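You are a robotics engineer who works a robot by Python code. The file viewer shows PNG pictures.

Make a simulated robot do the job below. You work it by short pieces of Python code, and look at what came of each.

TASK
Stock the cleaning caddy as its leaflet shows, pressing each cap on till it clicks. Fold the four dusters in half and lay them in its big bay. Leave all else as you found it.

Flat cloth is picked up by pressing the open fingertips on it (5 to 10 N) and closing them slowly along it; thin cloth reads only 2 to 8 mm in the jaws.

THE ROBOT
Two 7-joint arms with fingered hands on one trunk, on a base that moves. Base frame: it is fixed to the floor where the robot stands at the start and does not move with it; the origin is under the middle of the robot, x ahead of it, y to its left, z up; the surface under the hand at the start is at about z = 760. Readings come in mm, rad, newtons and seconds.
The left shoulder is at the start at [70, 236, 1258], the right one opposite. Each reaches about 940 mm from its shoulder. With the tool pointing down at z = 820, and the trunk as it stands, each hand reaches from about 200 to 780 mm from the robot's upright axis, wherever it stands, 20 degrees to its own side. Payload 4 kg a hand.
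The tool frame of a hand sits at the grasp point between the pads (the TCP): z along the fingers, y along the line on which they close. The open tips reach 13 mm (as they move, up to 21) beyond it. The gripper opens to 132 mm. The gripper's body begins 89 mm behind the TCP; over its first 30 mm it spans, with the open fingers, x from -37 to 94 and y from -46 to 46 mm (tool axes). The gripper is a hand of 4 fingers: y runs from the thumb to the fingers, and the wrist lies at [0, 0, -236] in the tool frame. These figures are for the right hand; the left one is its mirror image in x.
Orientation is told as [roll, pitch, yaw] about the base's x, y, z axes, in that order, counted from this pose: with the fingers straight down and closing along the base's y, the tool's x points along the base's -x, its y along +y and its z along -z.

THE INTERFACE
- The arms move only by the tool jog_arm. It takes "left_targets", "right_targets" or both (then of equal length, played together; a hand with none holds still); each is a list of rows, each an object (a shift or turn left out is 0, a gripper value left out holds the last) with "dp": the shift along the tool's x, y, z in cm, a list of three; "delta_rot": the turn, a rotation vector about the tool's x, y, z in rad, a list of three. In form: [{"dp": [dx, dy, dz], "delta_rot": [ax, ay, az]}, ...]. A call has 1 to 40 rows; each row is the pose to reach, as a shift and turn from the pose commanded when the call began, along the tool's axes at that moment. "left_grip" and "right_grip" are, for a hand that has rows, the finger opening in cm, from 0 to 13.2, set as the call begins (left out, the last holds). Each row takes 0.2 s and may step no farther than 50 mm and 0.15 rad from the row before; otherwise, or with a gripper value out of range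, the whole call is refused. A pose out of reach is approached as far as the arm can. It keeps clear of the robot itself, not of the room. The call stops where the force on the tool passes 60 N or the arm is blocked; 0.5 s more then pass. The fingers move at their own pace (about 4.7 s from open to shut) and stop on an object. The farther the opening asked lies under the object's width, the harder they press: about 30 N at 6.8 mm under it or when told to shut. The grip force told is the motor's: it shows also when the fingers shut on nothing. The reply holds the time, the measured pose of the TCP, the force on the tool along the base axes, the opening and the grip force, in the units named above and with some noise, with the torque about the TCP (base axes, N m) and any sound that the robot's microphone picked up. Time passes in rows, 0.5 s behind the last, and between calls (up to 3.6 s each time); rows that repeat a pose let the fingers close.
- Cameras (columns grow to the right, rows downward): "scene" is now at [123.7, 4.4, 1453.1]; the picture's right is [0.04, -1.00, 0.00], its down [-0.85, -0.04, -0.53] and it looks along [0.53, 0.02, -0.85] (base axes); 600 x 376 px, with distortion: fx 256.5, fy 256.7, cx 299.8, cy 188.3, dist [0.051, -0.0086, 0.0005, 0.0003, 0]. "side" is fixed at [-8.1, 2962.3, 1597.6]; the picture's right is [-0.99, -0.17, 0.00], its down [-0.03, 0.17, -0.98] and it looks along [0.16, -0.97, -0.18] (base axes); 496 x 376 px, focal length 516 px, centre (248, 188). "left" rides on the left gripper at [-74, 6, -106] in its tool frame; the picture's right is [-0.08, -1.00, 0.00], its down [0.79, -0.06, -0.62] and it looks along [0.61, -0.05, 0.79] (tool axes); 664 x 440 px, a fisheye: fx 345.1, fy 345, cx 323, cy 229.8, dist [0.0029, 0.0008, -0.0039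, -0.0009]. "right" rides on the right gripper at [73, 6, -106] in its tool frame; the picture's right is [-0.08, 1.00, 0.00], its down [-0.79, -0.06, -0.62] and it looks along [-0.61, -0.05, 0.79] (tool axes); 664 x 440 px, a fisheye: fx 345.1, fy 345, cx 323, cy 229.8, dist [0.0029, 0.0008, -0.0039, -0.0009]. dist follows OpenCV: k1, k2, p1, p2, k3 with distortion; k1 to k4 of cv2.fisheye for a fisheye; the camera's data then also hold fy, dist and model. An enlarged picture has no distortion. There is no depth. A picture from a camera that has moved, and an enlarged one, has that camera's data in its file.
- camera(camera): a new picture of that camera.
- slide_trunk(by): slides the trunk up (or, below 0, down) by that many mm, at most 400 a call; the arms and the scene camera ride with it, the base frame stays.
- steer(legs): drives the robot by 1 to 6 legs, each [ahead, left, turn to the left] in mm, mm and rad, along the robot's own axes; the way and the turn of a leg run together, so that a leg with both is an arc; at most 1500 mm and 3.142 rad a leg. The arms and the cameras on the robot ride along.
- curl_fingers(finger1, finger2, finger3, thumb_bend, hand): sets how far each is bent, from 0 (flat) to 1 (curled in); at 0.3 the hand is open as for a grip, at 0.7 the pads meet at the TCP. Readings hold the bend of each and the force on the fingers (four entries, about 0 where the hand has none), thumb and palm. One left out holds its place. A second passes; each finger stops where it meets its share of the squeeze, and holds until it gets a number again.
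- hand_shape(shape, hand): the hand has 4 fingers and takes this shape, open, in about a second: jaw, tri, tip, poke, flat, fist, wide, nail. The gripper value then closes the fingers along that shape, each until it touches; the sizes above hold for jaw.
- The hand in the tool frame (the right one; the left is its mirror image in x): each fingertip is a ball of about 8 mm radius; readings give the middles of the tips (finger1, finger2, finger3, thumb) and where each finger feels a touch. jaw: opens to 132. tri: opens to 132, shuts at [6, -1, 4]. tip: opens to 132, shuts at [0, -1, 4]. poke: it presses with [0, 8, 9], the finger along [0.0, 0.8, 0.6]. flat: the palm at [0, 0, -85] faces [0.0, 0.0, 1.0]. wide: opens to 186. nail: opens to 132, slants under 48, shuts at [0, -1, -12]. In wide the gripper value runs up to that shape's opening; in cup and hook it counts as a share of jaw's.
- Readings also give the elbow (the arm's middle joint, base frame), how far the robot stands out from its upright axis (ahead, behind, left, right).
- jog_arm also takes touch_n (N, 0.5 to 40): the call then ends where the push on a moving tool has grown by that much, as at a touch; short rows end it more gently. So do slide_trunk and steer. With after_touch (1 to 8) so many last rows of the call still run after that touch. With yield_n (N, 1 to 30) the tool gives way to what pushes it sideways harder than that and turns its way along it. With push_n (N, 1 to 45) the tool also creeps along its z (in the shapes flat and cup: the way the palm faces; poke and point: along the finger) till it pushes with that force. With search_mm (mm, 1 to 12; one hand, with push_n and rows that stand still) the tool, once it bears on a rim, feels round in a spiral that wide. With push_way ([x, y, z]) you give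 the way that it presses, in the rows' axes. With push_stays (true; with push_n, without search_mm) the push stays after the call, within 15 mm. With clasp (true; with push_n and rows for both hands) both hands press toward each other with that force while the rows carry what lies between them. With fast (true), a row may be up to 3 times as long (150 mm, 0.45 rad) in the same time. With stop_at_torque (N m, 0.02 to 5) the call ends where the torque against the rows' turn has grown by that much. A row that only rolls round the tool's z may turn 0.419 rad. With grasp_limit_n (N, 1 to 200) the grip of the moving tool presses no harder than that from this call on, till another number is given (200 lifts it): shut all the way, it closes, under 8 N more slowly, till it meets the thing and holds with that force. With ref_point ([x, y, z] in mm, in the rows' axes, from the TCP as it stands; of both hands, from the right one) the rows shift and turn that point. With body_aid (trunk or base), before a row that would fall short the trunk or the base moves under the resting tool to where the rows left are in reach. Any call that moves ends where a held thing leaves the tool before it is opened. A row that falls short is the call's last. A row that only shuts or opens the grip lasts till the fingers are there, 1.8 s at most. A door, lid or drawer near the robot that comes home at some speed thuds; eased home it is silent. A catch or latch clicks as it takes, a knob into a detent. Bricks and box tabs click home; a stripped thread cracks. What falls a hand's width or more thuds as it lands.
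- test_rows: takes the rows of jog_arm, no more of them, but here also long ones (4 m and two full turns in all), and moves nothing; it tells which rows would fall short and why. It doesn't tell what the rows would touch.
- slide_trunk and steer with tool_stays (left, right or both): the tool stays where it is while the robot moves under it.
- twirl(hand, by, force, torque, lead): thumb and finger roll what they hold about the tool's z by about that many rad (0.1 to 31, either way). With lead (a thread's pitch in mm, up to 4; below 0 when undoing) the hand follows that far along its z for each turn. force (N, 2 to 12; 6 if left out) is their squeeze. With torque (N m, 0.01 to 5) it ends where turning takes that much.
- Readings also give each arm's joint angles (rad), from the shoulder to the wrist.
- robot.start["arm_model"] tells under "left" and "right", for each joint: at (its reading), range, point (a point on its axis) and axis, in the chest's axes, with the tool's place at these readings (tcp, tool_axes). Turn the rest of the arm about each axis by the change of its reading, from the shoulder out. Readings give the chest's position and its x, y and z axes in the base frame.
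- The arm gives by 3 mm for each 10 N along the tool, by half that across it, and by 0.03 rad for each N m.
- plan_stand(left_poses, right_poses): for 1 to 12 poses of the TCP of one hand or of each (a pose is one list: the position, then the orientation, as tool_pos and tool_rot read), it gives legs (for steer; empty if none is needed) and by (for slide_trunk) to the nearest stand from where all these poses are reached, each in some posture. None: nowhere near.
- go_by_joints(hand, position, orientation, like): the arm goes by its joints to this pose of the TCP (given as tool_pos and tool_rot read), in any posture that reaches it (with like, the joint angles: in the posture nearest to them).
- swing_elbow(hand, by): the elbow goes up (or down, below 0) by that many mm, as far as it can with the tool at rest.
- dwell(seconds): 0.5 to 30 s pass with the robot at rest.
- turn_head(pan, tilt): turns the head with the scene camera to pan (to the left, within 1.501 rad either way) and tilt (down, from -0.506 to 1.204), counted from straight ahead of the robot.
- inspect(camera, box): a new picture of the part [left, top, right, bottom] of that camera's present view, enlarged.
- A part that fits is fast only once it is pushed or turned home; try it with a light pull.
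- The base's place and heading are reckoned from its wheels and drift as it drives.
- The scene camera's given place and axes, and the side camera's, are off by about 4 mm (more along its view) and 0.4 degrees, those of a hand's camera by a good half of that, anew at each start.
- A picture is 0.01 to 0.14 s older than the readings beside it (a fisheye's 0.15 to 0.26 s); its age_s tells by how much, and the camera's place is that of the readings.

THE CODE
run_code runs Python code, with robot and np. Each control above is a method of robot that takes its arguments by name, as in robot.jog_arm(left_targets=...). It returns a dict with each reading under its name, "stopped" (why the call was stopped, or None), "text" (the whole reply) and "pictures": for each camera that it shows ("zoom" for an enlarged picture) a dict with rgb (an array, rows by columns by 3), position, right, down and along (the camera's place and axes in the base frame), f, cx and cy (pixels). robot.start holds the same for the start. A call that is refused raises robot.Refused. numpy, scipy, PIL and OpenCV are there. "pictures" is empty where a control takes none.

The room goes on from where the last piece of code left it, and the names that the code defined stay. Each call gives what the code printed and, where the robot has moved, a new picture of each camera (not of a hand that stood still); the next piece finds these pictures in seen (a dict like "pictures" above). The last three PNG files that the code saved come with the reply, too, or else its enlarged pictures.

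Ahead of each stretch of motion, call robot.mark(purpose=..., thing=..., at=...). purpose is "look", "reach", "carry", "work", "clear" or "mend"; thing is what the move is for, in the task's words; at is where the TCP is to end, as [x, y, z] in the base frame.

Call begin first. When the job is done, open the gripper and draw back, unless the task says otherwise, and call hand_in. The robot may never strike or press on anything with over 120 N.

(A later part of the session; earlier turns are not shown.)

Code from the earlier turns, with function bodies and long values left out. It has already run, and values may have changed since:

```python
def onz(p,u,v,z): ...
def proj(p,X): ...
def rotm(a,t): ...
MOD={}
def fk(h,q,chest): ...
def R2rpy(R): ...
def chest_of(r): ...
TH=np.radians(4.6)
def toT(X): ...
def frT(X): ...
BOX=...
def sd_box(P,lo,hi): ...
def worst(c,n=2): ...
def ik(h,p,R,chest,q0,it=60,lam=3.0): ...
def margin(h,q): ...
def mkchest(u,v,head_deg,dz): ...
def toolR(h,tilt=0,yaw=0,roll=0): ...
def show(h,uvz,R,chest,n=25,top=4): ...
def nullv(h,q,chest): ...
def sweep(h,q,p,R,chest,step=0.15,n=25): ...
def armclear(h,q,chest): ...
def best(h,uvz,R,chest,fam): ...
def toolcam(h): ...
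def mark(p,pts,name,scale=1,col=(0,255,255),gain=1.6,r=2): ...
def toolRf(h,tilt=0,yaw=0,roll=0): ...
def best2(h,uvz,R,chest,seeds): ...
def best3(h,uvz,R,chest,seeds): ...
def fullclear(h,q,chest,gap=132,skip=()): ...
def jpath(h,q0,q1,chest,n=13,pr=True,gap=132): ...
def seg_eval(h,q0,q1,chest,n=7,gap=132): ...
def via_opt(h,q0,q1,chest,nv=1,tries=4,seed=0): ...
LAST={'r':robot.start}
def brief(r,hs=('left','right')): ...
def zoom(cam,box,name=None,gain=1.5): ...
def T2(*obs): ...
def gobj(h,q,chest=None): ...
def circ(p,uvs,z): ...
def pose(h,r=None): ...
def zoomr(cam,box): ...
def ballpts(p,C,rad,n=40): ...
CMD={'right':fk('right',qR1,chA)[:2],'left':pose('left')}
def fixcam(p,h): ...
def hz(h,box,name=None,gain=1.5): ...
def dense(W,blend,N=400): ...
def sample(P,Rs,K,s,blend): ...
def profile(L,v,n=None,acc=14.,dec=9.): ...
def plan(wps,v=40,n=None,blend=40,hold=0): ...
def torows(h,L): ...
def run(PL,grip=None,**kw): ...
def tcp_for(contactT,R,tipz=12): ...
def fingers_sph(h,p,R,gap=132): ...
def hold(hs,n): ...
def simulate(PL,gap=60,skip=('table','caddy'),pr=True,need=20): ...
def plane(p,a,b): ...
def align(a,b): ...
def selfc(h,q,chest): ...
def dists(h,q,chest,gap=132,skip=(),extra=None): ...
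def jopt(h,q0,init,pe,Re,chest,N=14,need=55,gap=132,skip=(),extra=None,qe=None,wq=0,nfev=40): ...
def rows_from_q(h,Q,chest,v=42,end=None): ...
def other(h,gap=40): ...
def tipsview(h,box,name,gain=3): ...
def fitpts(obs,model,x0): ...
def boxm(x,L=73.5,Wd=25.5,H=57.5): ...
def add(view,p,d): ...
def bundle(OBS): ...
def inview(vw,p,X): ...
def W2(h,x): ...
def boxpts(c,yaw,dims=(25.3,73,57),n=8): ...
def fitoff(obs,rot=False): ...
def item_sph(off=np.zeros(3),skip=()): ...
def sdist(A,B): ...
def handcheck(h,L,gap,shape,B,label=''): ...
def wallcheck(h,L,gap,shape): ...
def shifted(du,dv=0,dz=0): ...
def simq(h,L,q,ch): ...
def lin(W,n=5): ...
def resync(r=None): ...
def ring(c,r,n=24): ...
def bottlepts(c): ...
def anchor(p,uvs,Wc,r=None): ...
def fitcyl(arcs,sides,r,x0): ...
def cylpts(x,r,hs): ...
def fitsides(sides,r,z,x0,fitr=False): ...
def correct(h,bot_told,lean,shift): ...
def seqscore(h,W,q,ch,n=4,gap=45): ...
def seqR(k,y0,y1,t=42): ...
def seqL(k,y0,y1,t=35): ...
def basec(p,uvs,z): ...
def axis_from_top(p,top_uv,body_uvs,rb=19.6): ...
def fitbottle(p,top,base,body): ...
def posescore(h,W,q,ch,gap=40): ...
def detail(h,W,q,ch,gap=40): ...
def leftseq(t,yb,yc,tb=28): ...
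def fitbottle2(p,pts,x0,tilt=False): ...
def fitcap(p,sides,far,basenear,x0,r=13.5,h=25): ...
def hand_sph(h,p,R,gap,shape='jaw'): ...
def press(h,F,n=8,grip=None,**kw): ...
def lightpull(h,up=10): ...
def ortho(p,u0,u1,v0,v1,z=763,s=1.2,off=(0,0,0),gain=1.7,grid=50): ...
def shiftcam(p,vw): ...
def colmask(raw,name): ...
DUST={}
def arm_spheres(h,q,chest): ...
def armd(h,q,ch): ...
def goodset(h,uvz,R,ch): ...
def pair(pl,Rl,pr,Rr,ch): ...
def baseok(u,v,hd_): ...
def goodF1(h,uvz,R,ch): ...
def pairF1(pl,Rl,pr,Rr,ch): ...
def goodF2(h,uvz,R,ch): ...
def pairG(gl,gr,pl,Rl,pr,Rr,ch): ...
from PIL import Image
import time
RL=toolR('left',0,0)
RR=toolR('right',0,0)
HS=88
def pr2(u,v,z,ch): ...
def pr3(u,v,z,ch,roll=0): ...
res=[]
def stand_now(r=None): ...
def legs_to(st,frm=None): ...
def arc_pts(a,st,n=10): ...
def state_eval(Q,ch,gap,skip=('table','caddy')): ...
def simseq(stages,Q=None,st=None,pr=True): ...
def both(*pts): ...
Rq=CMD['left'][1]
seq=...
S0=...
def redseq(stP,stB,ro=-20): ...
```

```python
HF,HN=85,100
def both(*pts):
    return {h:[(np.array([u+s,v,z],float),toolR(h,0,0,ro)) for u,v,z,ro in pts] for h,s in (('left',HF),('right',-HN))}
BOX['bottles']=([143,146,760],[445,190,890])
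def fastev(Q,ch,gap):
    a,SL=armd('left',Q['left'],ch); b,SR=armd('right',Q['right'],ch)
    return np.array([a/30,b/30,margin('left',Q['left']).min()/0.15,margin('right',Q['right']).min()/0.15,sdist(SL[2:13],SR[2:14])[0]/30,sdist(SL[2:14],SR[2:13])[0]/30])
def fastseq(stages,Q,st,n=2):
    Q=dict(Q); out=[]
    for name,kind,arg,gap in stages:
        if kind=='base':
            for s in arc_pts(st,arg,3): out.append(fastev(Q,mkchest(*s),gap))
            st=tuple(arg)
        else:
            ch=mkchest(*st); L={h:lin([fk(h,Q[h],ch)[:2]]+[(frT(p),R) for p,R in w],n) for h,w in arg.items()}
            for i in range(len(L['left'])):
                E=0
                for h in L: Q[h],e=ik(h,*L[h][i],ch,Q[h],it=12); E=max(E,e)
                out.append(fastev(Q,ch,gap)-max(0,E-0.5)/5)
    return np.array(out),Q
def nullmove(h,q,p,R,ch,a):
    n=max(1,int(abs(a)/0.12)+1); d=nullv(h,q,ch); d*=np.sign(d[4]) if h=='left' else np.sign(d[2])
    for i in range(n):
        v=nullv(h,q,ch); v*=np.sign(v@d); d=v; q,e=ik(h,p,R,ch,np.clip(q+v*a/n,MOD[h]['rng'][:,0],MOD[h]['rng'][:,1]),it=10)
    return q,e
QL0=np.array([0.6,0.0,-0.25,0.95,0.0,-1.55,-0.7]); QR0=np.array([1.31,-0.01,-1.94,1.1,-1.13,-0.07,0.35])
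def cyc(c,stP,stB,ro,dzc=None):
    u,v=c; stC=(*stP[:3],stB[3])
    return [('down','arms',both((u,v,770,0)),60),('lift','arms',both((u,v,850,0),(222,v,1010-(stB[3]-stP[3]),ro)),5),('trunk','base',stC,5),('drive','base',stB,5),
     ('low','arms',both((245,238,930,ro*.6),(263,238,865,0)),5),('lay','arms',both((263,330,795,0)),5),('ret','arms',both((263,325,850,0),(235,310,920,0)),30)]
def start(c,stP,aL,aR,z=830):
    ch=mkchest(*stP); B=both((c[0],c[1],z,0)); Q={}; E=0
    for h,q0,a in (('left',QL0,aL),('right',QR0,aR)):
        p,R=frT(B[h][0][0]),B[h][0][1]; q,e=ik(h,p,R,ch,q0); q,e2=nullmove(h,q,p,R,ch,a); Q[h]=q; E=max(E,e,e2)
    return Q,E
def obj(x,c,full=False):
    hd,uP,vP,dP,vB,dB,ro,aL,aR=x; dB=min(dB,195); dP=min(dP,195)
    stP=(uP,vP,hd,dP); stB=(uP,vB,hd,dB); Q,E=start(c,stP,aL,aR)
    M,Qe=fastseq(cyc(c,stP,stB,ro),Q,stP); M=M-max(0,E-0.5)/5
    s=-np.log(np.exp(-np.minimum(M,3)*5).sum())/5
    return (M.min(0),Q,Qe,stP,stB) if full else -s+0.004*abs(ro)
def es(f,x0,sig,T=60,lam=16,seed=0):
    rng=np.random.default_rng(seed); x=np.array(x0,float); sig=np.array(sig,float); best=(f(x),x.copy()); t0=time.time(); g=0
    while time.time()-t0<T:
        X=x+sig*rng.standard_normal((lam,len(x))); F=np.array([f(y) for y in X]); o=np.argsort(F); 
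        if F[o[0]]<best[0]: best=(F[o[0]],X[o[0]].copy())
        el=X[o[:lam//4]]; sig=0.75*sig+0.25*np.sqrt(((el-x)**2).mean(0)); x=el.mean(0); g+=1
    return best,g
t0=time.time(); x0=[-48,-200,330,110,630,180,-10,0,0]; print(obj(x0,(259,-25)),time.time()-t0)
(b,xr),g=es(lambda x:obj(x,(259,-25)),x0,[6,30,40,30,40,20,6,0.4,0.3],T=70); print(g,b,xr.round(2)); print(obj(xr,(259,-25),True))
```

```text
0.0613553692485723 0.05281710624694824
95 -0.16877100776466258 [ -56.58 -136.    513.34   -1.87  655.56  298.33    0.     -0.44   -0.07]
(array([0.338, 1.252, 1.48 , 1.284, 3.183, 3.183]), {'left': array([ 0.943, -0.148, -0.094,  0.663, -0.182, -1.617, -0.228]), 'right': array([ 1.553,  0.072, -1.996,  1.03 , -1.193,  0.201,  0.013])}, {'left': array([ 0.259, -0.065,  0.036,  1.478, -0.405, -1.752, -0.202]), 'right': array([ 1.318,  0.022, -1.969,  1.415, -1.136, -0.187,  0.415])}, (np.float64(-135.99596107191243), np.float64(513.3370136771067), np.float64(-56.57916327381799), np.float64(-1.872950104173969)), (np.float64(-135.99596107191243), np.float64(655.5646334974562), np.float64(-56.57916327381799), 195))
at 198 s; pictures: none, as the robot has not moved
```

```python
HF,HN=83,98
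def both(*pts):
    return {h:[(np.array([p[0]+s,p[1],p[2]],float),toolR(h,p[4] if len(p)>4 else 0,0,p[3])) for p in pts] for h,s in (('left',HF),('right',-HN))}
def cyc(c,stP,stB,ro,ti=12):
    u,v=c; stC=(*stP[:3],stB[3])
    return [('down','arms',both((u,v,770,0)),60),('lift','arms',both((u,v,850,0,3),(259,v,1010-(stB[3]-stP[3]),ro,ti)),5),('trunk','base',stC,5),('drive','base',stB,5),
     ('low','arms',both((262,238,915,ro*.6,ti),(263,238,865,0,7)),5),('lay','arms',both((263,330,795,0)),5),('ret','arms',both((263,325,850,0,4),(255,310,920,0,ti)),30)]
def obj(x,c,full=False,same=False):
    hd,uP,vP,dP,vB,dB,ro,aL,aR=x; dB=min(dB,195); dP=min(dP,195)
    if same: dP=dB=same
    stP=(uP,vP,hd,dP); stB=(uP,vB,hd,dB); Q,E=start(c,stP,aL,aR)
    M,Qe=fastseq(cyc(c,stP,stB,ro),Q,stP); M=M-max(0,E-0.5)/5
    s=-np.log(np.exp(-np.minimum(M,3)*5).sum())/5
    return (M.min(0).round(2),Q,Qe,np.round(stP),np.round(stB)) if full else -s+0.004*abs(ro)+max(0,uP+190)*0.01
x0=[-50,-200,360,110,660,180,-5,-0.2,0]
(b,xr),g=es(lambda x:obj(x,(259,-25)),x0,[6,30,40,30,40,20,6,0.4,0.3],T=40); print(g,b,xr.round(2)); print(obj(xr,(259,-25),True))
(b,xs),g=es(lambda x:obj(x,(259,-25),same=109),x0,[6,30,40,30,40,20,6,0.4,0.3],T=40); print(g,b,xs.round(2)); print(obj(xs,(259,-25),True,109))
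```

```text
53 -0.9353572042939525 [ -51.88 -192.03  474.01  -29.69  714.33  120.09   -5.85   -0.5    -0.18]
(array([1.48, 1.69, 1.77, 1.56, 2.99, 2.99]), {'left': array([ 0.992, -0.137, -0.06 ,  0.654, -0.267, -1.657, -0.252]), 'right': array([ 1.614,  0.032, -2.013,  1.045, -1.206,  0.256,  0.144])}, {'left': array([ 0.566,  0.002, -0.205,  1.253, -0.469, -1.73 , -0.027]), 'right': array([ 1.476,  0.189, -1.935,  1.486, -0.99 , -0.139,  0.378])}, array([-192.,  474.,  -52.,  -30.]), array([-192.,  714.,  -52.,  120.]))
52 -0.7617818857320329 [ -52.22 -190.6   409.35  150.44  736.14  148.71  -14.07   -0.18   -0.23]
(array([1.44, 1.59, 1.59, 1.38, 2.22, 2.22]), {'left': array([ 0.718, -0.082, -0.097,  0.762, -0.048, -1.486, -0.485]), 'right': array([ 1.379, -0.097, -2.139,  0.943, -1.012,  0.15 ,  0.228])}, {'left': array([ 0.61 ,  0.001, -0.318,  1.217, -0.073, -1.725, -0.318]), 'right': array([ 1.518,  0.201, -1.96 ,  1.468, -0.974, -0.083,  0.354])}, array([-191.,  409.,  -52.,  109.]), array([-191.,  736.,  -52.,  109.]))
at 198 s; pictures: none, as the robot has not moved
```

```python
def obj2(y):
    x=[y[0],-212,y[1],109,y[2],109,y[3],y[4],y[5]]; return obj(x,(259,-25),same=109)
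(b,y),g=es(obj2,[-52,400,720,-14,-0.2,-0.2],[4,25,25,4,0.3,0.2],T=25); print(b,y.round(2))
xs=[y[0],-212,y[1],109,y[2],109,y[3],y[4],y[5]]; M,Qs,Qe,stP,stB=obj(xs,(259,-25),True,109); print(M,Qs,stP,stB)
S0=('up','arms',{'left':[(np.array([246,170,915.]),Rq),(np.array([250,170,945.]),Rq)],'right':[(np.array([310,-10,985.]),toolR('right',0,110)),(np.array([305,-45,975.]),toolR('right',0,50))]},40)
Q1,st1,_=simseq([S0,('drive','base',tuple(stP),132)])
ch=mkchest(*stP)
for t in np.linspace(0,1,9):
    Q={'left':Q1['left']*(1-t)+Qs['left']*t,'right':Q1['right']}; print(round(t,2),toT(fk('left',Q['left'],ch)[0]),state_eval(Q,ch,132))
Q2={'left':Qs['left'],'right':Q1['right']}
Q3,_,_=simseq([('preR','arms',{'right':both((259,-25,830,0))['right']},60)]+cyc((259,-25),tuple(stP),tuple(stB),y[3]),Q2,tuple(stP))
```

```text
-0.7453965528106905 [-49.48 381.8  708.08 -13.63  -0.15  -0.28]
[1.43 1.58 1.57 1.34 2.09 2.09] {'left': array([ 0.714, -0.079, -0.095,  0.768, -0.05 , -1.488, -0.535]), 'right': array([ 1.387, -0.108, -2.153,  0.968, -1.002,  0.15 ,  0.311])} [-212.  382.  -49.  109.] [-212.  708.  -49.  109.]
up       lt(-8, 'bottles', 26) lm(0.19, 6) rt(69, 'rwall', 5) rm(0.15, 5) as(154.8, 10, 10) hs(94.0, 6, 22) E0.1 
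         [ 0.27  0.36 -1.07  2.17  0.65 -1.81 -1.25] [ 1.58  0.69 -1.85  1.93 -1.32 -0.08  0.36]
drive    lt(40, 'bottles', 29) lm(0.19, 6) rt(58, 'rwall', 5) rm(0.15, 5) as(184.6, 10, 10) hs(58.2, 8, 24) E0.0 
         [ 0.27  0.36 -1.07  2.17  0.65 -1.81 -1.25] [ 1.58  0.69 -1.85  1.93 -1.32 -0.08  0.36]
0.0 [ 78.3  96.1 945.2] {'left': (42, 'bottles', 29), 'leftm': (0.19, 6), 'right': (137, 'arm', -1), 'rightm': (0.15, 5), 'arms': (184.6, 10, 10), 'hands': (58.2, 8, 24)}
0.12 [148.3  55.3 940.2] {'left': (56, 'bottles', 29), 'leftm': (0.23, 6), 'right': (137, 'arm', -1), 'rightm': (0.15, 5), 'arms': (163.2, 10, 10), 'hands': (96.1, 13, 24)}
0.25 [215.7  26.8 937. ] {'left': (69, 'bottles', 29), 'leftm': (0.27, 6), 'right': (137, 'arm', -1), 'rightm': (0.15, 5), 'arms': (166.8, 10, 10), 'hands': (151.8, 3, 23)}
0.38 [275.8   9.4 931.8] {'left': (66, 'arm', -1), 'leftm': (0.31, 6), 'right': (137, 'arm', -1), 'rightm': (0.15, 5), 'arms': (192.3, 10, 10), 'hands': (175.4, 0, 15)}
0.5 [324.8   0.5 921.7] {'left': (61, 'arm', -1), 'leftm': (0.36, 6), 'right': (137, 'arm', -1), 'rightm': (0.15, 5), 'arms': (229.6, 10, 10), 'hands': (206.7, 0, 15)}
0.62 [358.8  -3.4 905.4] {'left': (56, 'arm', -1), 'leftm': (0.4, 6), 'right': (137, 'arm', -1), 'rightm': (0.15, 5), 'arms': (264.2, 9, 10), 'hands': (233.3, 9, 5)}
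0.75 [374.9  -6.  883. ] {'left': (52, 'arm', -1), 'leftm': (0.43, 2), 'right': (137, 'arm', -1), 'rightm': (0.15, 5), 'arms': (288.5, 9, 10), 'hands': (254.3, 9, 5)}
0.88 [370.8 -10.7 856.6] {'left': (49, 'arm', -1), 'leftm': (0.38, 2), 'right': (137, 'arm', -1), 'rightm': (0.15, 5), 'arms': (301.8, 8, 10), 'hands': (267.2, 8, 5)}
1.0 [345.3 -20.  830. ] {'left': (46, 'arm', -1), 'leftm': (0.32, 2), 'right': (137, 'arm', -1), 'rightm': (0.15, 5), 'arms': (300.4, 7, 10), 'hands': (263.1, 3, 24)}
preR     lt(46, 'arm', -1) lm(0.32, 2) rt(63, 'arm', -1) rm(0.18, 5) as(74.9, 9, 10) hs(19.6, 3, 15) E0.1 
         [ 0.71 -0.08 -0.09  0.77 -0.05 -1.49 -0.53] [ 1.3  -0.06 -1.95  0.93 -1.13 -0.    0.18]
down     lt(46, 'arm', -1) lm(0.18, 4) rt(48, 'arm', -1) rm(0.24, 2) as(64.9, 8, 9) hs(16.4, 3, 15) E0.2 
         [ 0.92 -0.11 -0.09  0.22 -0.02 -1.14 -0.55] [ 1.18 -0.16 -2.04  0.67 -1.03  0.05  0.08]
lift     lt(42, 'arm', -1) lm(0.24, 6) rt(54, 'arm', -1) rm(0.15, 5) as(73.9, 8, 9) hs(16.5, 3, 15) E0.1 
         [ 0.55 -0.05 -0.15  1.53 -0.08 -1.77 -0.45] [ 1.6   0.15 -1.79  1.61 -1.32 -0.29  0.58]
trunk    lt(42, 'arm', -1) lm(0.24, 6) rt(88, 'arm', -1) rm(0.15, 5) as(81.6, 9, 10) hs(27.1, 3, 15) E0.0 
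         [ 0.55 -0.05 -0.15  1.53 -0.08 -1.77 -0.45] [ 1.6   0.15 -1.79  1.61 -1.32 -0.29  0.58]
drive    lt(21, 'shelfU', 17) lm(0.24, 6) rt(88, 'arm', -1) rm(0.15, 5) as(81.6, 9, 10) hs(27.1, 3, 15) E0.0 
         [ 0.55 -0.05 -0.15  1.53 -0.08 -1.77 -0.45] [ 1.6   0.15 -1.79  1.61 -1.32 -0.29  0.58]
low      lt(5, 'bottles', 19) lm(0.25, 2) rt(5, 'bottles', 28) rm(0.19, 5) as(79.1, 9, 10) hs(20.9, 3, 15) E0.1 
         [ 0.97 -0.15 -0.25  0.41 -0.04 -1.32 -0.41] [ 1.36  0.12 -1.9   1.05 -1.05 -0.02  0.11]
lay      lt(7, 'bottles', 24) lm(0.28, 2) rt(9, 'bottles', 27) rm(0.27, 2) as(75.3, 8, 10) hs(16.5, 3, 15) E0.1 
         [ 0.66 -0.04 -0.09  0.77 -0.15 -1.43 -0.47] [ 1.22 -0.13 -1.97  0.83 -1.09 -0.03  0.17]
ret      lt(9, 'bin', 27) lm(0.29, 6) rt(9, 'bin', 24) rm(0.3, 2) as(75.7, 8, 10) hs(16.6, 3, 15) E0.2 
         [ 0.61 -0.   -0.31  1.22 -0.11 -1.72 -0.34] [ 1.41  0.23 -1.8   1.47 -1.1  -0.2   0.35]
at 198 s; pictures: none, as the robot has not moved
```

```python
ps=zoom('side',[280,270,440,376],None)
pts=[]
for u in np.arange(-500,260,50):
    for v in (139+250,139,139-250): pts.append(frT([u,v,240]))
mark(ps,pts,'a.png',scale=2,gain=2.2)
print(ps['rgb'].shape, proj(ps,[frT([-156,389,240]),frT([100,389,240]),frT([135,350,240])])*2)
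print(robot.start['text'][:3000])
```

```text
(376, 496, 3) [[513.626 631.886]
 [210.362 619.038]
 [168.095 595.221]]
t: 0.0
left_tool_pos: [265.2, 608.6, 1009.0]
left_tool_rot: [-0.005, -0.005, -0.005]
left_ft_force: [0.0, 0.0, 0.0]
left_torque: [0.0, 0.0, 0.0]
left_finger_gap: 132.0
left_gripper_force: 0.1
left_shape: jaw
left_bend: [0.3, 0.3, 0.3, 0.3]
left_finger forces: [0.1, 0.1, 0.1, 0.0, 0.1, 0.1]
left_fingertips: [[-22.9, 74.2, 5.1], [-0.7, 74.2, 4.3], [23.4, 73.8, 5.0], [0.5, -75.1, 3.9]]
left_joint angles: [2.023, 0.253, 1.628, 1.981, 1.239, 0.326, -2.279]
left_elbow: [365.9, 352.9, 1400.0]
right_tool_pos: [451.0, -136.6, 1435.6]
right_tool_rot: [0.005, -0.002, 0.005]
right_ft_force: [0.0, 0.0, 0.0]
right_torque: [0.0, 0.0, 0.0]
right_finger_gap: 132.0
right_gripper_force: 0.0
right_shape: jaw
right_bend: [0.3, 0.3, 0.3, 0.3]
right_finger forces: [0.0, 0.0, 0.1, 0.1, 0.0, 0.1]
right_fingertips: [[22.6, 74.7, 5.0], [0.2, 73.6, 4.9], [-23.0, 73.9, 4.5], [0.5, -75.4, 3.9]]
right_joint angles: [2.806, 0.29, -2.541, 1.274, 1.227, 2.014, -3.004]
right_elbow: [206.0, -318.2, 1569.0]
trunk travel left (down, up): [-737.0, 203.0]
robot x, y, heading: [-0.4, 0.1, 0.004]
stands out: [500.0, 290.0, 690.0, 400.0]
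chest position: [3.6, 1.2, 1257.8]
chest axes: [[1.0, 0.0, -0.0029], [0.0, 1.0, -0.0011], [0.0029, 0.0011, 1.0]]
head pan, tilt: [0.042, 1.012]
at 198 s; pictures: a.png
```

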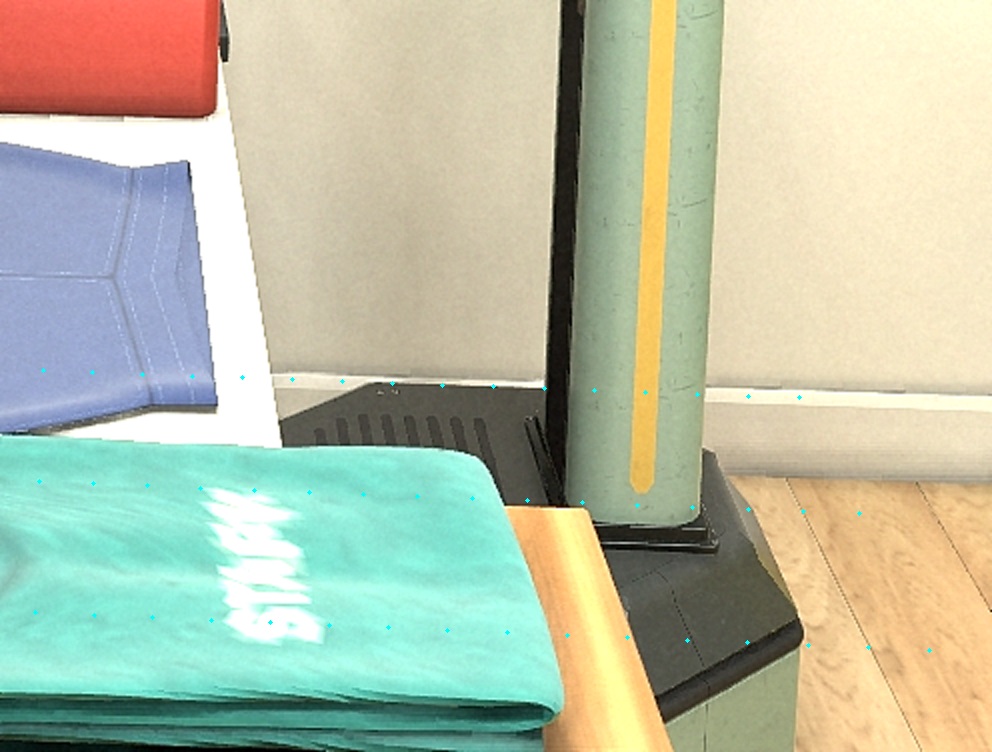

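```python
CMD['left']=(pose('left')[0],Rq)
PLl=plan({'left':[(frT([246,170.4,915]),Rq),(frT([250,170,945]),Rq)]},v=20,blend=15)['left']
PLr=plan({'right':[(frT([310,-10,985]),toolR('right',0,110)),(frT([305,-45,975]),toolR('right',0,50))]},v=42)['right']
n=max(len(PLr),len(PLl)+4); print(len(PLl),len(PLr))
Ll=[CMD['left']]*4+PLl; Ll+= [Ll[-1]]*(n-len(Ll)); PLr+=[PLr[-1]]*(n-len(PLr))
PL={'left':Ll,'right':PLr}
simulate(PL,40,skip=('table','caddy','bottles'))
robot.mark(purpose='clear',thing='yellow cap',at=frT([250,170,945]).tolist())
r=run(PL,{'left':38,'right':50})
```

```text
5 18
 sim left 18 rows clear (101, 'chest', 9, 8) margin (0.19, 6, 8) err 0.2 q [ 0.27  0.36 -1.07  2.17  0.65 -1.82 -1.25]
 sim right 18 rows clear (69, 'rwall', 5, 16) margin (0.15, 5, 17) err 0.2 q [ 1.58  0.69 -1.84  1.93 -1.32 -0.08  0.36]
t=202.0 stopped=None base=[-167.3, 125.6, 0.08]
 left T[250.1 169.2 944.6] rot[0.005 0.33  3.056] F[ 0.5 -0.5 -0.1] gap 38.4 gf 0.2 q[ 0.28  0.36 -1.08  2.17  0.63 -1.83 -1.22]
 right T[305.  -44.3 975.7] rot[ 0.003 -0.001  0.951] F[-0.2 -0.2  0.1] gap 50.6 gf 0.0 q[ 1.68  0.67 -1.96  1.96 -1.23 -0.05  0.39] ["left joints allow a turn about the tool's z of: [2.094, -4.363]", "right joints allow a turn about the tool's z of: [2.618, -3.491]", 'stops so far: 1']
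    left off target [ 0.1 -0.8 -0.4] clear [('bottles', 34, 26), ('chest', 101, 9)]
    right off target [0.  0.7 0.7] clear [('rwall', 72, 5), ('shelfL', 141, 12)]
at 202 s; pictures: scene, right, left, side
```

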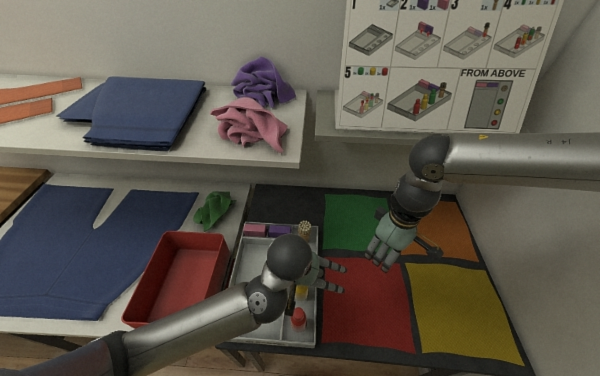

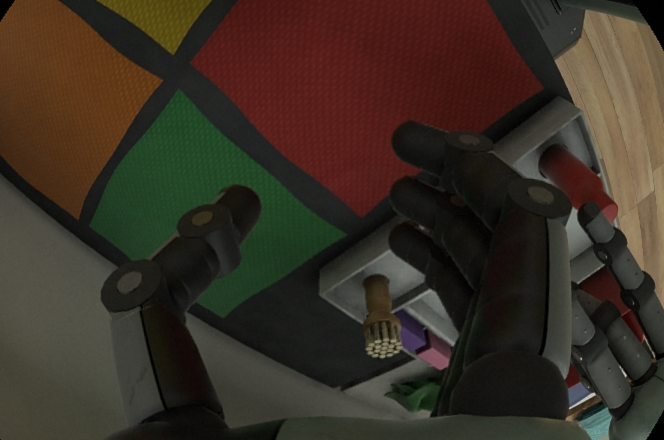

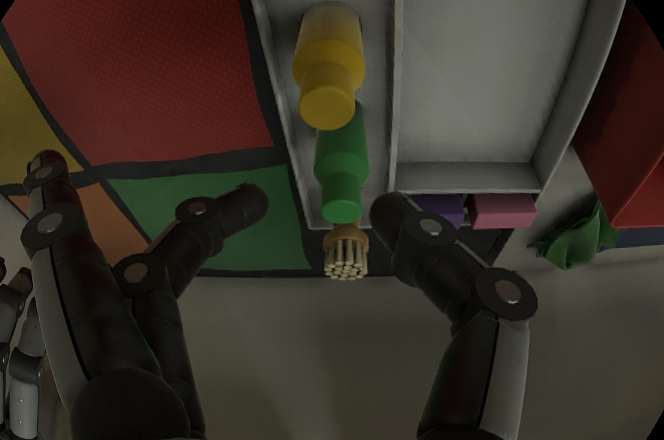

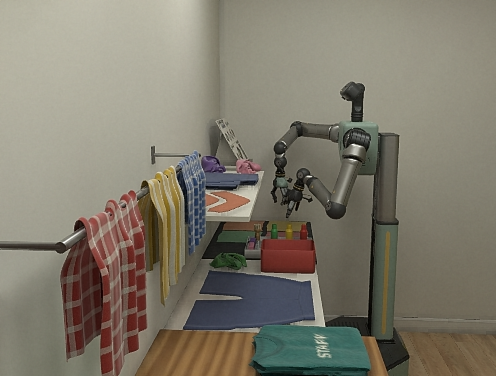

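```python
stP=(-205,365,-49,109)
_=simseq([('drive','base',stP,132)])
robot.mark(purpose='reach',thing='red duster',at=frT([342,-25,830]).tolist())
r=robot.hand_shape(shape='jaw',hand='left'); brief(r)
def drive(st,**kw):
    leg=legs_to(st); print('leg',np.round(leg,3))
    r=robot.steer(legs=[leg],**kw); brief(r); resync(r); print(np.round(stand_now(),1)); return r
r=drive(stP)
```

```text
drive    lt(43, 'bottles', 29) lm(0.18, 6) rt(58, 'rwall', 5) rm(0.23, 5) as(182.1, 10, 10) hs(56.9, 8, 24) E0.0 
         [ 0.28  0.36 -1.08  2.17  0.63 -1.83 -1.22] [ 1.68  0.67 -1.96  1.96 -1.23 -0.05  0.39]
t=202.9 stopped=None base=[-167.3, 125.6, 0.08]
 left T[250.1 169.2 944.6] rot[0.005 0.33  3.056] F[ 0.3 -0.7 -0.2] gap 131.0 gf 0.1 q[ 0.28  0.36 -1.08  2.17  0.63 -1.83 -1.22]
 right T[305.  -44.3 975.6] rot[ 0.003 -0.001  0.951] F[-0.3 -0.3  0. ] gap 50.6 gf 0.0 q[ 1.68  0.67 -1.96  1.96 -1.23 -0.05  0.39] ['stops so far: 1']
leg [-142.701  191.597   -0.855]
t=205.7 stopped=None base=[-239.0, 352.8, -0.797]
 left T[ 75.   69.5 944.4] rot[0.005 0.328 2.176] F[-0.3 -0.7 -0.1] gap 130.8 gf 0.0 q[ 0.28  0.36 -1.08  2.17  0.63 -1.83 -1.22]
 right T[ -53.9 -108.9  975. ] rot[ 0.003 -0.002  0.073] F[ 0.1 -0.3 -0.1] gap 50.6 gf 0.1 q[ 1.68  0.67 -1.96  1.96 -1.23 -0.04  0.39] ['stops so far: 1']
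[-207.4  362.7  -50.4  109. ]
at 206 s; pictures: scene, right, left, side
```

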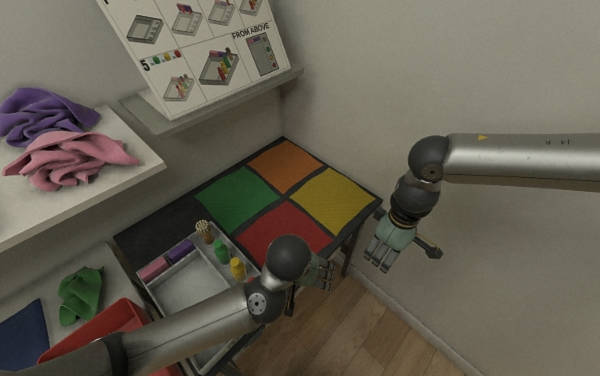

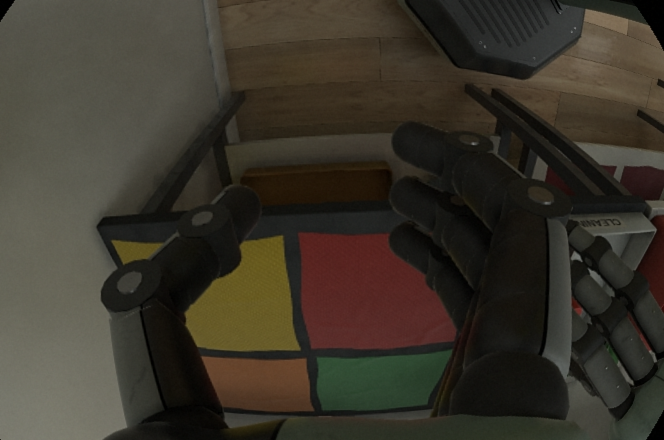

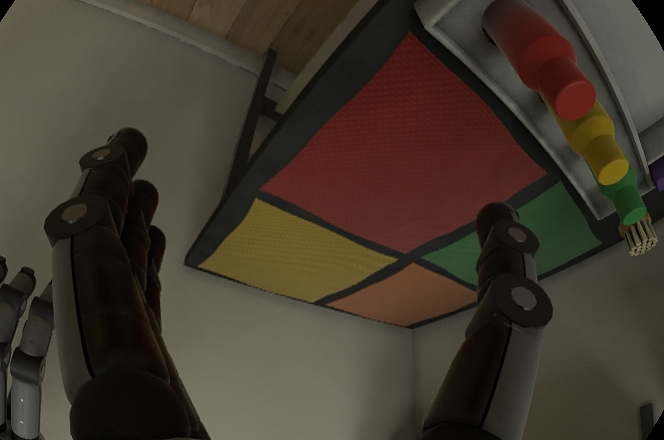

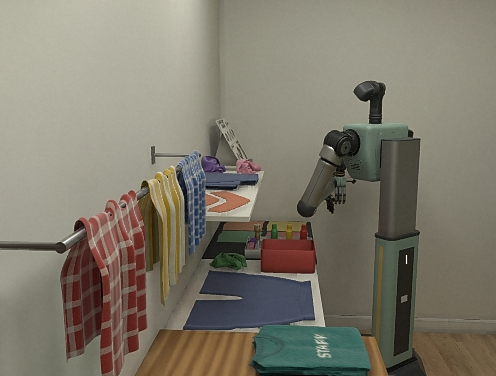

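```python
pl=hz('left',[180,10,640,315],None); prr=hz('right',[150,0,660,300],'c.png',2.4); ps=zoom('scene',[170,120,400,290],None)
im1,raw1,UU,VV=ortho(pl,80,700,-440,220,z=762,s=1.0,gain=2.2)
im2,raw2,UU,VV=ortho(ps,80,700,-440,220,z=762,s=1.0,gain=1.9)
Image.fromarray(np.hstack([im1,im2])).save('a.png')
for raw in (raw1,raw2):
    for c in ('red','yellow','green','orange'):
        m=colmask(raw,c); print(c,int(m.sum()),UU[m].mean().round(1),VV[m].mean().round(1),DUST[c].round(1))
pr2_=hz('right',[200,60,440,220],'b.png',3.0)
```

```text
red 61053 254.7 -27.5 [258.8 -25.4]
yellow 61521 253.5 -289.5 [ 261.  -291.1]
green 7888 562.1 170.6 [537.1 -22.4]
orange 62868 532.4 -294.0 [ 539.5 -288.7]
red 41534 280.8 -52.5 [258.8 -25.4]
yellow 64393 248.6 -297.9 [ 261.  -291.1]
green 58639 529.2 -31.7 [537.1 -22.4]
orange 64965 528.1 -299.7 [ 539.5 -288.7]
at 206 s; pictures: c.png, a.png, b.png
```

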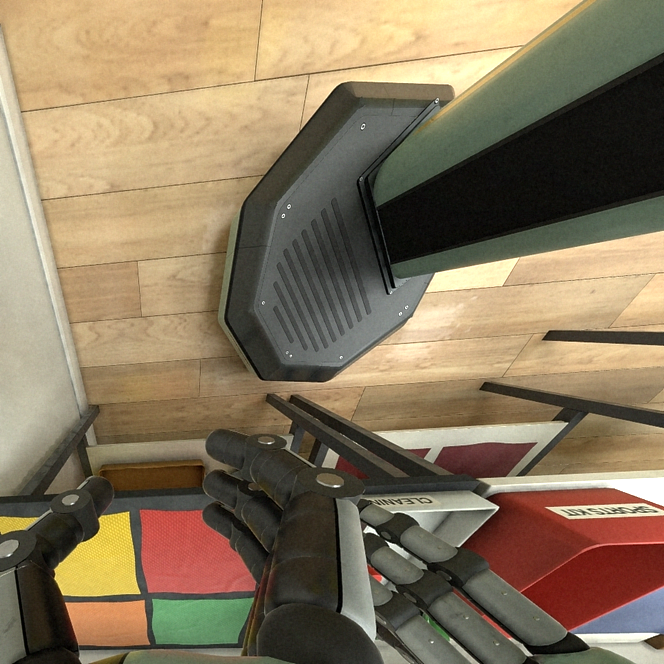

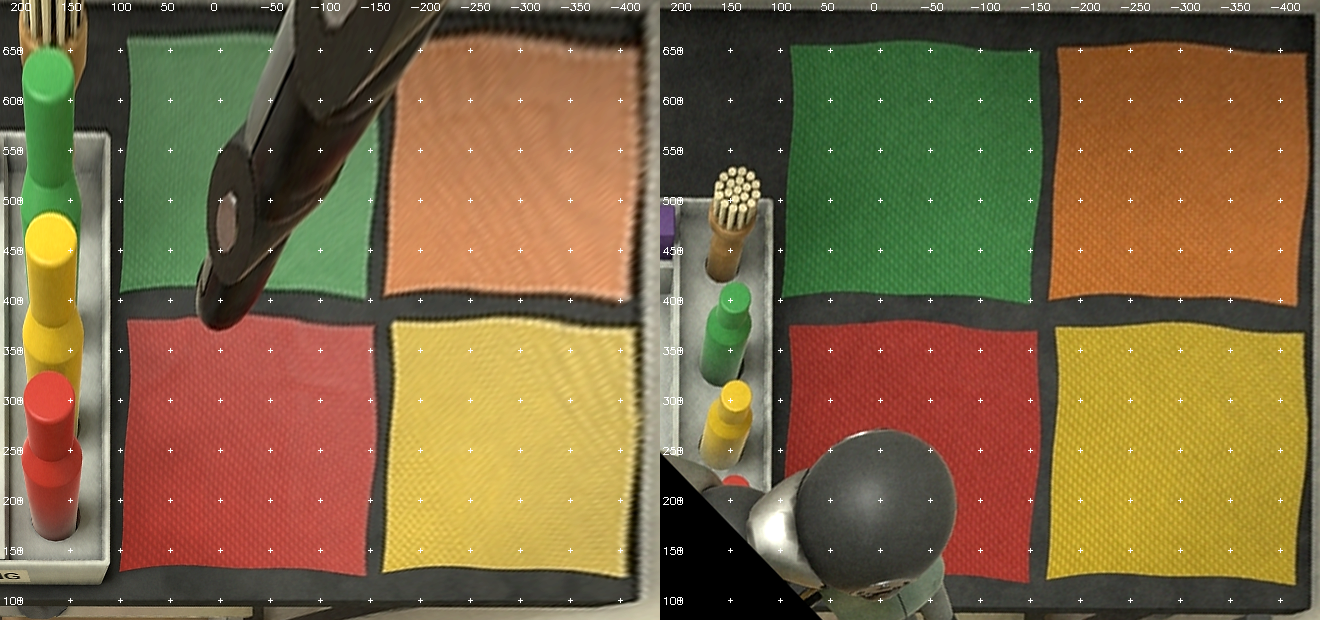

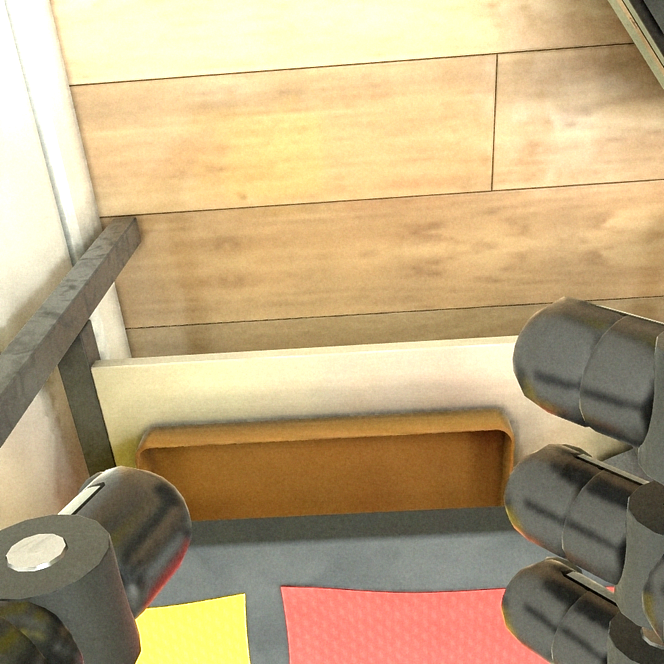

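```python
P=lambda p,x,y,z: toT(onz(p,x,y,z))
print('right leg foot',P(pr2_,137,217,0),P(pr2_,106,218,0),P(pr2_,138,245,0))
for z in (150,200,250,300,350): print(z,'crossbar at leg',P(pr2_,88,322,z),'board edge',P(pr2_,95,363,z),P(pr2_,512,337,z),'box',P(pr2_,150,430,z),P(pr2_,500,410,z))
print('legs',P(prr,270,395,0),P(prr,293,395,0),P(prr,484,383,0),P(prr,546,332,0))
chh=chest_of(LAST['r'])
for z in (200,240,280):
    print(z,[((onz(prr,x,y,z)-chh[0])@chh[1])[:2].round().tolist() for x,y in [(345,82),(243,205),(226,315),(260,379),(328,380),(412,320),(450,86)]])
# scene view of the right leg + board
ps2=zoom('scene',[300,200,400,300],'a.png',3.0)
```

```text
right leg foot [ 136.7 -374.9    0. ] [ 134.6 -413.     0. ] [ 169.4 -381.4    0. ]
150 crossbar at leg [ 207.  -419.5  150. ] board edge [ 256.1 -424.6  150. ] [266.1  62.4 150. ] box [ 348.  -380.1  150. ] [357.9  51.6 150. ]
200 crossbar at leg [ 189.  -402.5  200. ] board edge [ 235.5 -407.4  200. ] [245.   53.4 200. ] box [ 322.5 -365.3  200. ] [331.9  43.2 200. ]
250 crossbar at leg [ 171.1 -385.6  250. ] board edge [ 214.9 -390.2  250. ] [223.9  44.5 250. ] box [ 297.1 -350.4  250. ] [305.9  34.8 250. ]
300 crossbar at leg [ 153.2 -368.7  300. ] board edge [ 194.4 -373.   300. ] [202.8  35.5 300. ] box [ 271.6 -335.6  300. ] [279.8  26.5 300. ]
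350 crossbar at leg [ 135.3 -351.8  350. ] board edge [ 173.8 -355.8  350. ] [181.7  26.6 350. ] box [ 246.1 -320.8  350. ] [253.8  18.1 350. ]
legs [159.1 357.2   0. ] [167.4 454.3   0. ] [ 187.5 1227.4    0. ] [  26.2 1325.2    0. ]
200 [[-109.0, -239.0], [117.0, -246.0], [261.0, -104.0], [274.0, 114.0], [114.0, 275.0], [-122.0, 286.0], [-256.0, -90.0]]
240 [[-85.0, -239.0], [130.0, -245.0], [267.0, -110.0], [280.0, 98.0], [127.0, 252.0], [-97.0, 263.0], [-225.0, -96.0]]
280 [[-61.0, -239.0], [144.0, -245.0], [274.0, -116.0], [286.0, 82.0], [141.0, 229.0], [-73.0, 239.0], [-195.0, -103.0]]
at 206 s; pictures: a.png
```

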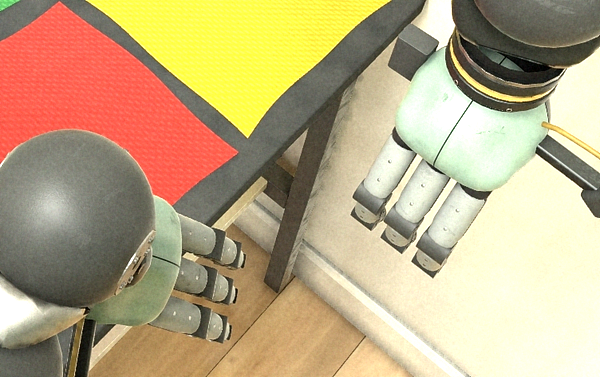

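```python
print(T2((ps2,263,177),(pr2_,93,368)), T2((ps2,267,188),(pr2_,96,361)))
print('leg foot',T2((ps2,266,281),(pr2_,137,217)),T2((ps2,279,293),(pr2_,106,218)))
res=[]
t0=time.time()
for c,nm in (((537,-22),'green'),((539,-289),'orange')):
  res=[]
  for hd in (0,-10,-20,-30,-40):
    for u in (-140,-110,-80):
      for v in (-140,-100,-50,0,50,100):
        for dz in (-200,-140,-80):
          ch=mkchest(u,v,hd,dz)
          s=pairG(goodF1,goodF2,[c[0]+HF,c[1],768],RL,[c[0]-HN,c[1],768],RR,ch)[0]
          if s>0: res.append((round(float(s),2),hd,u,v,dz))
  print(nm,sorted(res,reverse=True)[:12],time.time()-t0)
```

```text
(array([ 200.1, -377.2,  300. ]), [1.0, 1.0]) (array([ 185.1, -364.9,  312. ]), [3.1, 3.1])
leg foot (array([ 146.4, -380.2,   -4.9]), [9.0, 9.0]) (array([ 156.1, -442.9, -130.4]), [11.6, 11.6])
green [(1.17, -10, -80, 50, -80), (1.17, -20, -110, 100, -140), (1.03, -10, -80, 50, -140), (0.93, -10, -80, 100, -200), (0.92, -10, -80, 100, -140), (0.91, -10, -110, 50, -200), (0.81, -20, -80, 50, -80), (0.8, -20, -140, 100, -200), (0.71, 0, -80, 0, -200), (0.7, -10, -80, 100, -80), (0.67, -10, -110, 50, -140), (0.63, 0, -80, 0, -140)] 5.074950695037842
orange [(0.76, -30, -80, 0, -140), (0.76, -30, -80, 0, -200), (0.54, -40, -80, 50, -200), (0.47, -30, -80, -50, -200), (0.47, -40, -80, 50, -140), (0.39, -30, -110, -50, -140), (0.31, -40, -80, 0, -200), (0.22, -40, -80, 0, -140), (0.21, -30, -110, -50, -200), (0.16, -30, -110, -100, -200), (0.08, -30, -80, -100, -140), (0.07, -30, -80, -50, -140)] 9.491698026657104
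at 206 s; pictures: none, as the robot has not moved
```

```python
BOX['board']=([195,-400,280],[700,400,310])
ch=chest_of(LAST['r'])
pL=frT([334,-29,865]); qlike,e=ik('left',pL,RL,ch,Qs['left']); print(qlike.round(2),e)
q0=np.array(LAST['r']['left_joint angles']); qr=np.array(LAST['r']['right_joint angles'])
for t in np.linspace(0,1,7):
    Q={'left':q0*(1-t)+qlike*t,'right':qr}; print(round(t,2),toT(fk('left',Q['left'],ch)[0]),state_eval(Q,ch,132))
_=simseq([('pre','arms',{'left':[(np.array([334,-29,840.]),RL),(np.array([334,-29,812.]),RL)],'right':[(np.array([130,-35,890.]),RR),(np.array([160,-23,812.]),RR)]},60)]+cyc((255,-27),stand_now(),(-205,690,-50.4,109),-14),{'left':qlike,'right':qr})
```

```text
[ 0.61 -0.07 -0.08  1.05 -0.06 -1.66 -0.53] 0.057472250645520424
0.0 [ 73.1  70.6 945.8] {'left': (55, 'bottles', 29), 'leftm': (0.18, 6), 'right': (136, 'arm', -1), 'rightm': (0.23, 5), 'arms': (182.2, 10, 10), 'hands': (57.0, 8, 24)}
0.17 [151.4  24.1 946.1] {'left': (77, 'arm', -1), 'leftm': (0.21, 6), 'right': (136, 'arm', -1), 'rightm': (0.23, 5), 'arms': (160.4, 10, 10), 'hands': (101.0, 13, 24)}
0.33 [224.5  -4.6 945.7] {'left': (69, 'arm', -1), 'leftm': (0.24, 6), 'right': (136, 'arm', -1), 'rightm': (0.23, 5), 'arms': (173.1, 10, 10), 'hands': (155.0, 3, 23)}
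0.5 [285.1 -18.4 938.7] {'left': (61, 'arm', -1), 'leftm': (0.26, 6), 'right': (136, 'arm', -1), 'rightm': (0.23, 5), 'arms': (211.4, 10, 10), 'hands': (189.0, 3, 23)}
0.67 [326.9 -22.9 922.1] {'left': (54, 'arm', -1), 'leftm': (0.29, 6), 'right': (136, 'arm', -1), 'rightm': (0.23, 5), 'arms': (258.4, 10, 10), 'hands': (225.1, 3, 23)}
0.83 [344.4 -24.4 896.2] {'left': (48, 'arm', -1), 'leftm': (0.32, 6), 'right': (136, 'arm', -1), 'rightm': (0.23, 5), 'arms': (290.1, 9, 10), 'hands': (249.4, 3, 23)}
1.0 [334. -29. 865.] {'left': (43, 'arm', -1), 'leftm': (0.34, 2), 'right': (136, 'arm', -1), 'rightm': (0.23, 5), 'arms': (306.5, 7, 10), 'hands': (255.3, 3, 23)}
pre      lt(43, 'arm', -1) lm(0.34, 2) rt(57, 'arm', -1) rm(0.25, 5) as(61.9, 9, 10) hs(10.6, 3, 15) E0.0 
         [ 0.62 -0.06 -0.09  0.88 -0.05 -1.5  -0.53] [ 1.31 -0.13 -2.07  0.94 -1.05  0.05  0.27]
down     lt(44, 'arm', -1) lm(0.34, 2) rt(48, 'arm', -1) rm(0.22, 2) as(63.4, 9, 10) hs(11.5, 3, 15) E0.2 
         [ 0.67 -0.06 -0.09  0.67 -0.05 -1.35 -0.54] [ 1.22 -0.18 -2.13  0.78 -0.98  0.08  0.2 ]
lift     lt(43, 'arm', -1) lm(0.21, 6) rt(53, 'arm', -1) rm(0.21, 5) as(71.0, 9, 10) hs(16.5, 3, 15) E0.0 
         [ 0.48 -0.02 -0.13  1.63 -0.04 -1.8  -0.5 ] [ 1.67  0.08 -1.88  1.65 -1.25 -0.24  0.66]
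trunk    lt(44, 'arm', -1) lm(0.21, 6) rt(81, 'arm', -1) rm(0.21, 5) as(79.2, 9, 10) hs(27.1, 3, 15) E0.0 
         [ 0.48 -0.02 -0.13  1.63 -0.04 -1.8  -0.5 ] [ 1.67  0.08 -1.88  1.65 -1.25 -0.24  0.66]
drive    lt(19, 'shelfU', 17) lm(0.21, 6) rt(81, 'arm', -1) rm(0.21, 5) as(79.2, 9, 10) hs(27.1, 3, 15) E0.0 
         [ 0.48 -0.02 -0.13  1.63 -0.04 -1.8  -0.5 ] [ 1.67  0.08 -1.88  1.65 -1.25 -0.24  0.66]
low      lt(5, 'bottles', 19) lm(0.25, 6) rt(5, 'bottles', 28) rm(0.26, 5) as(77.9, 9, 10) hs(20.9, 3, 15) E0.0 
         [ 0.79 -0.09 -0.25  0.74 -0.02 -1.47 -0.43] [ 1.42  0.08 -2.    1.12 -0.99  0.02  0.21]
lay      lt(7, 'bottles', 24) lm(0.33, 2) rt(9, 'bottles', 27) rm(0.23, 2) as(69.9, 8, 10) hs(16.5, 3, 15) E0.0 
         [ 0.55 -0.03 -0.05  0.95 -0.11 -1.5  -0.52] [ 1.26 -0.17 -2.07  0.91 -1.04  0.02  0.28]
ret      lt(9, 'bin', 27) lm(0.24, 6) rt(9, 'bin', 24) rm(0.26, 2) as(70.5, 8, 10) hs(16.7, 3, 15) E0.2 
         [ 0.53  0.04 -0.29  1.35 -0.06 -1.76 -0.39] [ 1.48  0.17 -1.9   1.52 -1.03 -0.16  0.45]
at 206 s; pictures: none, as the robot has not moved
```

```python
robot.mark(purpose='reach',thing='red duster',at=frT([334,-29,812]).tolist())
r=robot.go_by_joints(hand='left',position=pL.tolist(),orientation=R2rpy(RL).tolist(),like=[float(x) for x in qlike]); brief(r,('left',)); CMD['left']=(pL,RL)
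assert np.abs(np.array(r['left_joint angles'])-qlike).max()<0.45
PL=plan({'left':[(frT([334,-29,840]),RL),(frT([334,-29,812]),RL)],'right':[(frT([130,-35,890]),RR),(frT([160,-23,812]),RR)]},v=40,blend=60)
simulate(PL,60)
print(robot.test_rows(left_targets=torows('left',PL['left']),right_targets=torows('right',PL['right']))['text'])
```

```text
t=208.2 stopped=None base=[-239.0, 352.9, -0.797]
 left T[333.5 -28.9 864.5] rot[ 0.002 -0.002 -3.063] F[ 0.1 -0.8  0.2] gap 130.8 gf 0.0 q[ 0.6  -0.07 -0.12  1.07  0.12 -1.67 -0.68] ['stops so far: 1']
 sim left 11 rows clear (77, 'chest', 4, 0) margin (0.32, 2, 6) err 0.2 q [ 0.62 -0.08 -0.1   0.88  0.11 -1.5  -0.68]
 sim right 11 rows clear (101, 'bottles', 24, 10) margin (0.24, 5, 0) err 0.1 q [ 1.31 -0.12 -2.07  0.94 -1.05  0.05  0.27]
every row is in reach
left fingertips at the last pose, as now bent (base frame): [[318.0, -78.0, 807.0], [341.0, -76.0, 807.0], [364.0, -75.0, 807.0], [329.0, 73.0, 809.0]]
right fingertips at the last pose, as now bent (base frame): [[135.0, 22.0, 807.0], [158.0, 23.0, 807.0], [181.0, 25.0, 806.0], [164.0, -44.0, 809.0]]
at 208 s; pictures: scene, left, side
```

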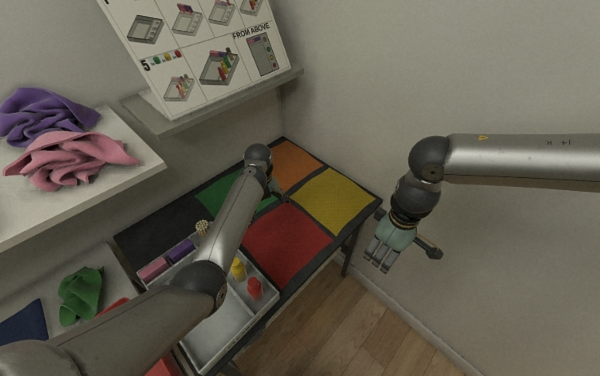

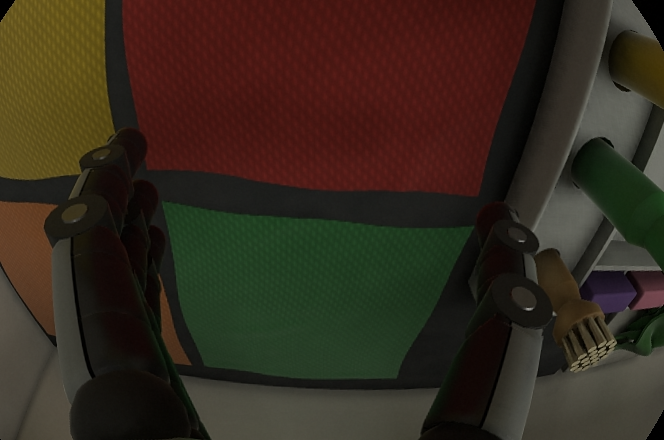

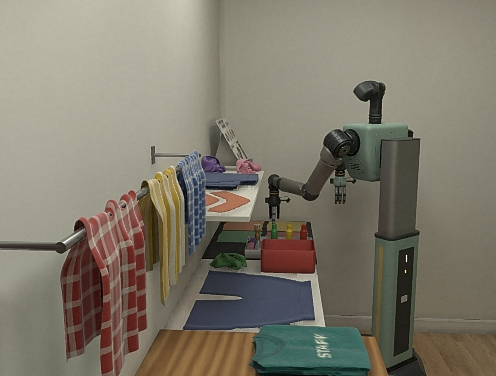

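```python
def edges(p,c,cen,z,name=None,W=170,gain=2.4,us=(-110,-90,-60,-30,0,30,60,83,110)):
    im,raw,UU,VV=ortho(p,cen[0]-W,cen[0]+W,cen[1]-W,cen[1]+W,z=z,s=2,gain=gain)
    m=colmask(raw,c)
    if name: Image.fromarray(im).save(name)
    for du in us:
        i=int((W-du)*2); row=np.where(m[i])[0]
        if len(row): print('  u %.0f: v %.1f .. %.1f mid %.1f w %.1f'%(UU[i,0],VV[0,row[0]],VV[0,row[-1]],(VV[0,row[0]]+VV[0,row[-1]])/2,VV[0,row[0]]-VV[0,row[-1]]))
    for dv in (-100,0,100):
        j=int((W-dv)*2); col=np.where(m[:,j])[0]
        if len(col): print('  v %.0f: u %.1f .. %.1f'%(VV[0,j],UU[col[-1],0],UU[col[0],0]))
    return im
pl=fixcam(seen['left'],'left'); print(pl.get('model'))
_=edges(pl,'red',(255,-28),760,'a.png')
```

```text
fisheye
  u 255: v 96.5 .. -159.5 mid -31.5 w 256.0
  u 285: v 93.0 .. -159.5 mid -33.2 w 252.5
  u 315: v 91.0 .. -158.0 mid -33.5 w 249.0
  u 338: v 90.5 .. -156.5 mid -33.0 w 247.0
  u 365: v 93.0 .. -168.0 mid -37.5 w 261.0
  v -128: u 255.0 .. 375.0
  v -28: u 257.5 .. 385.5
  v 72: u 237.5 .. 380.0
at 208 s; pictures: a.png
```

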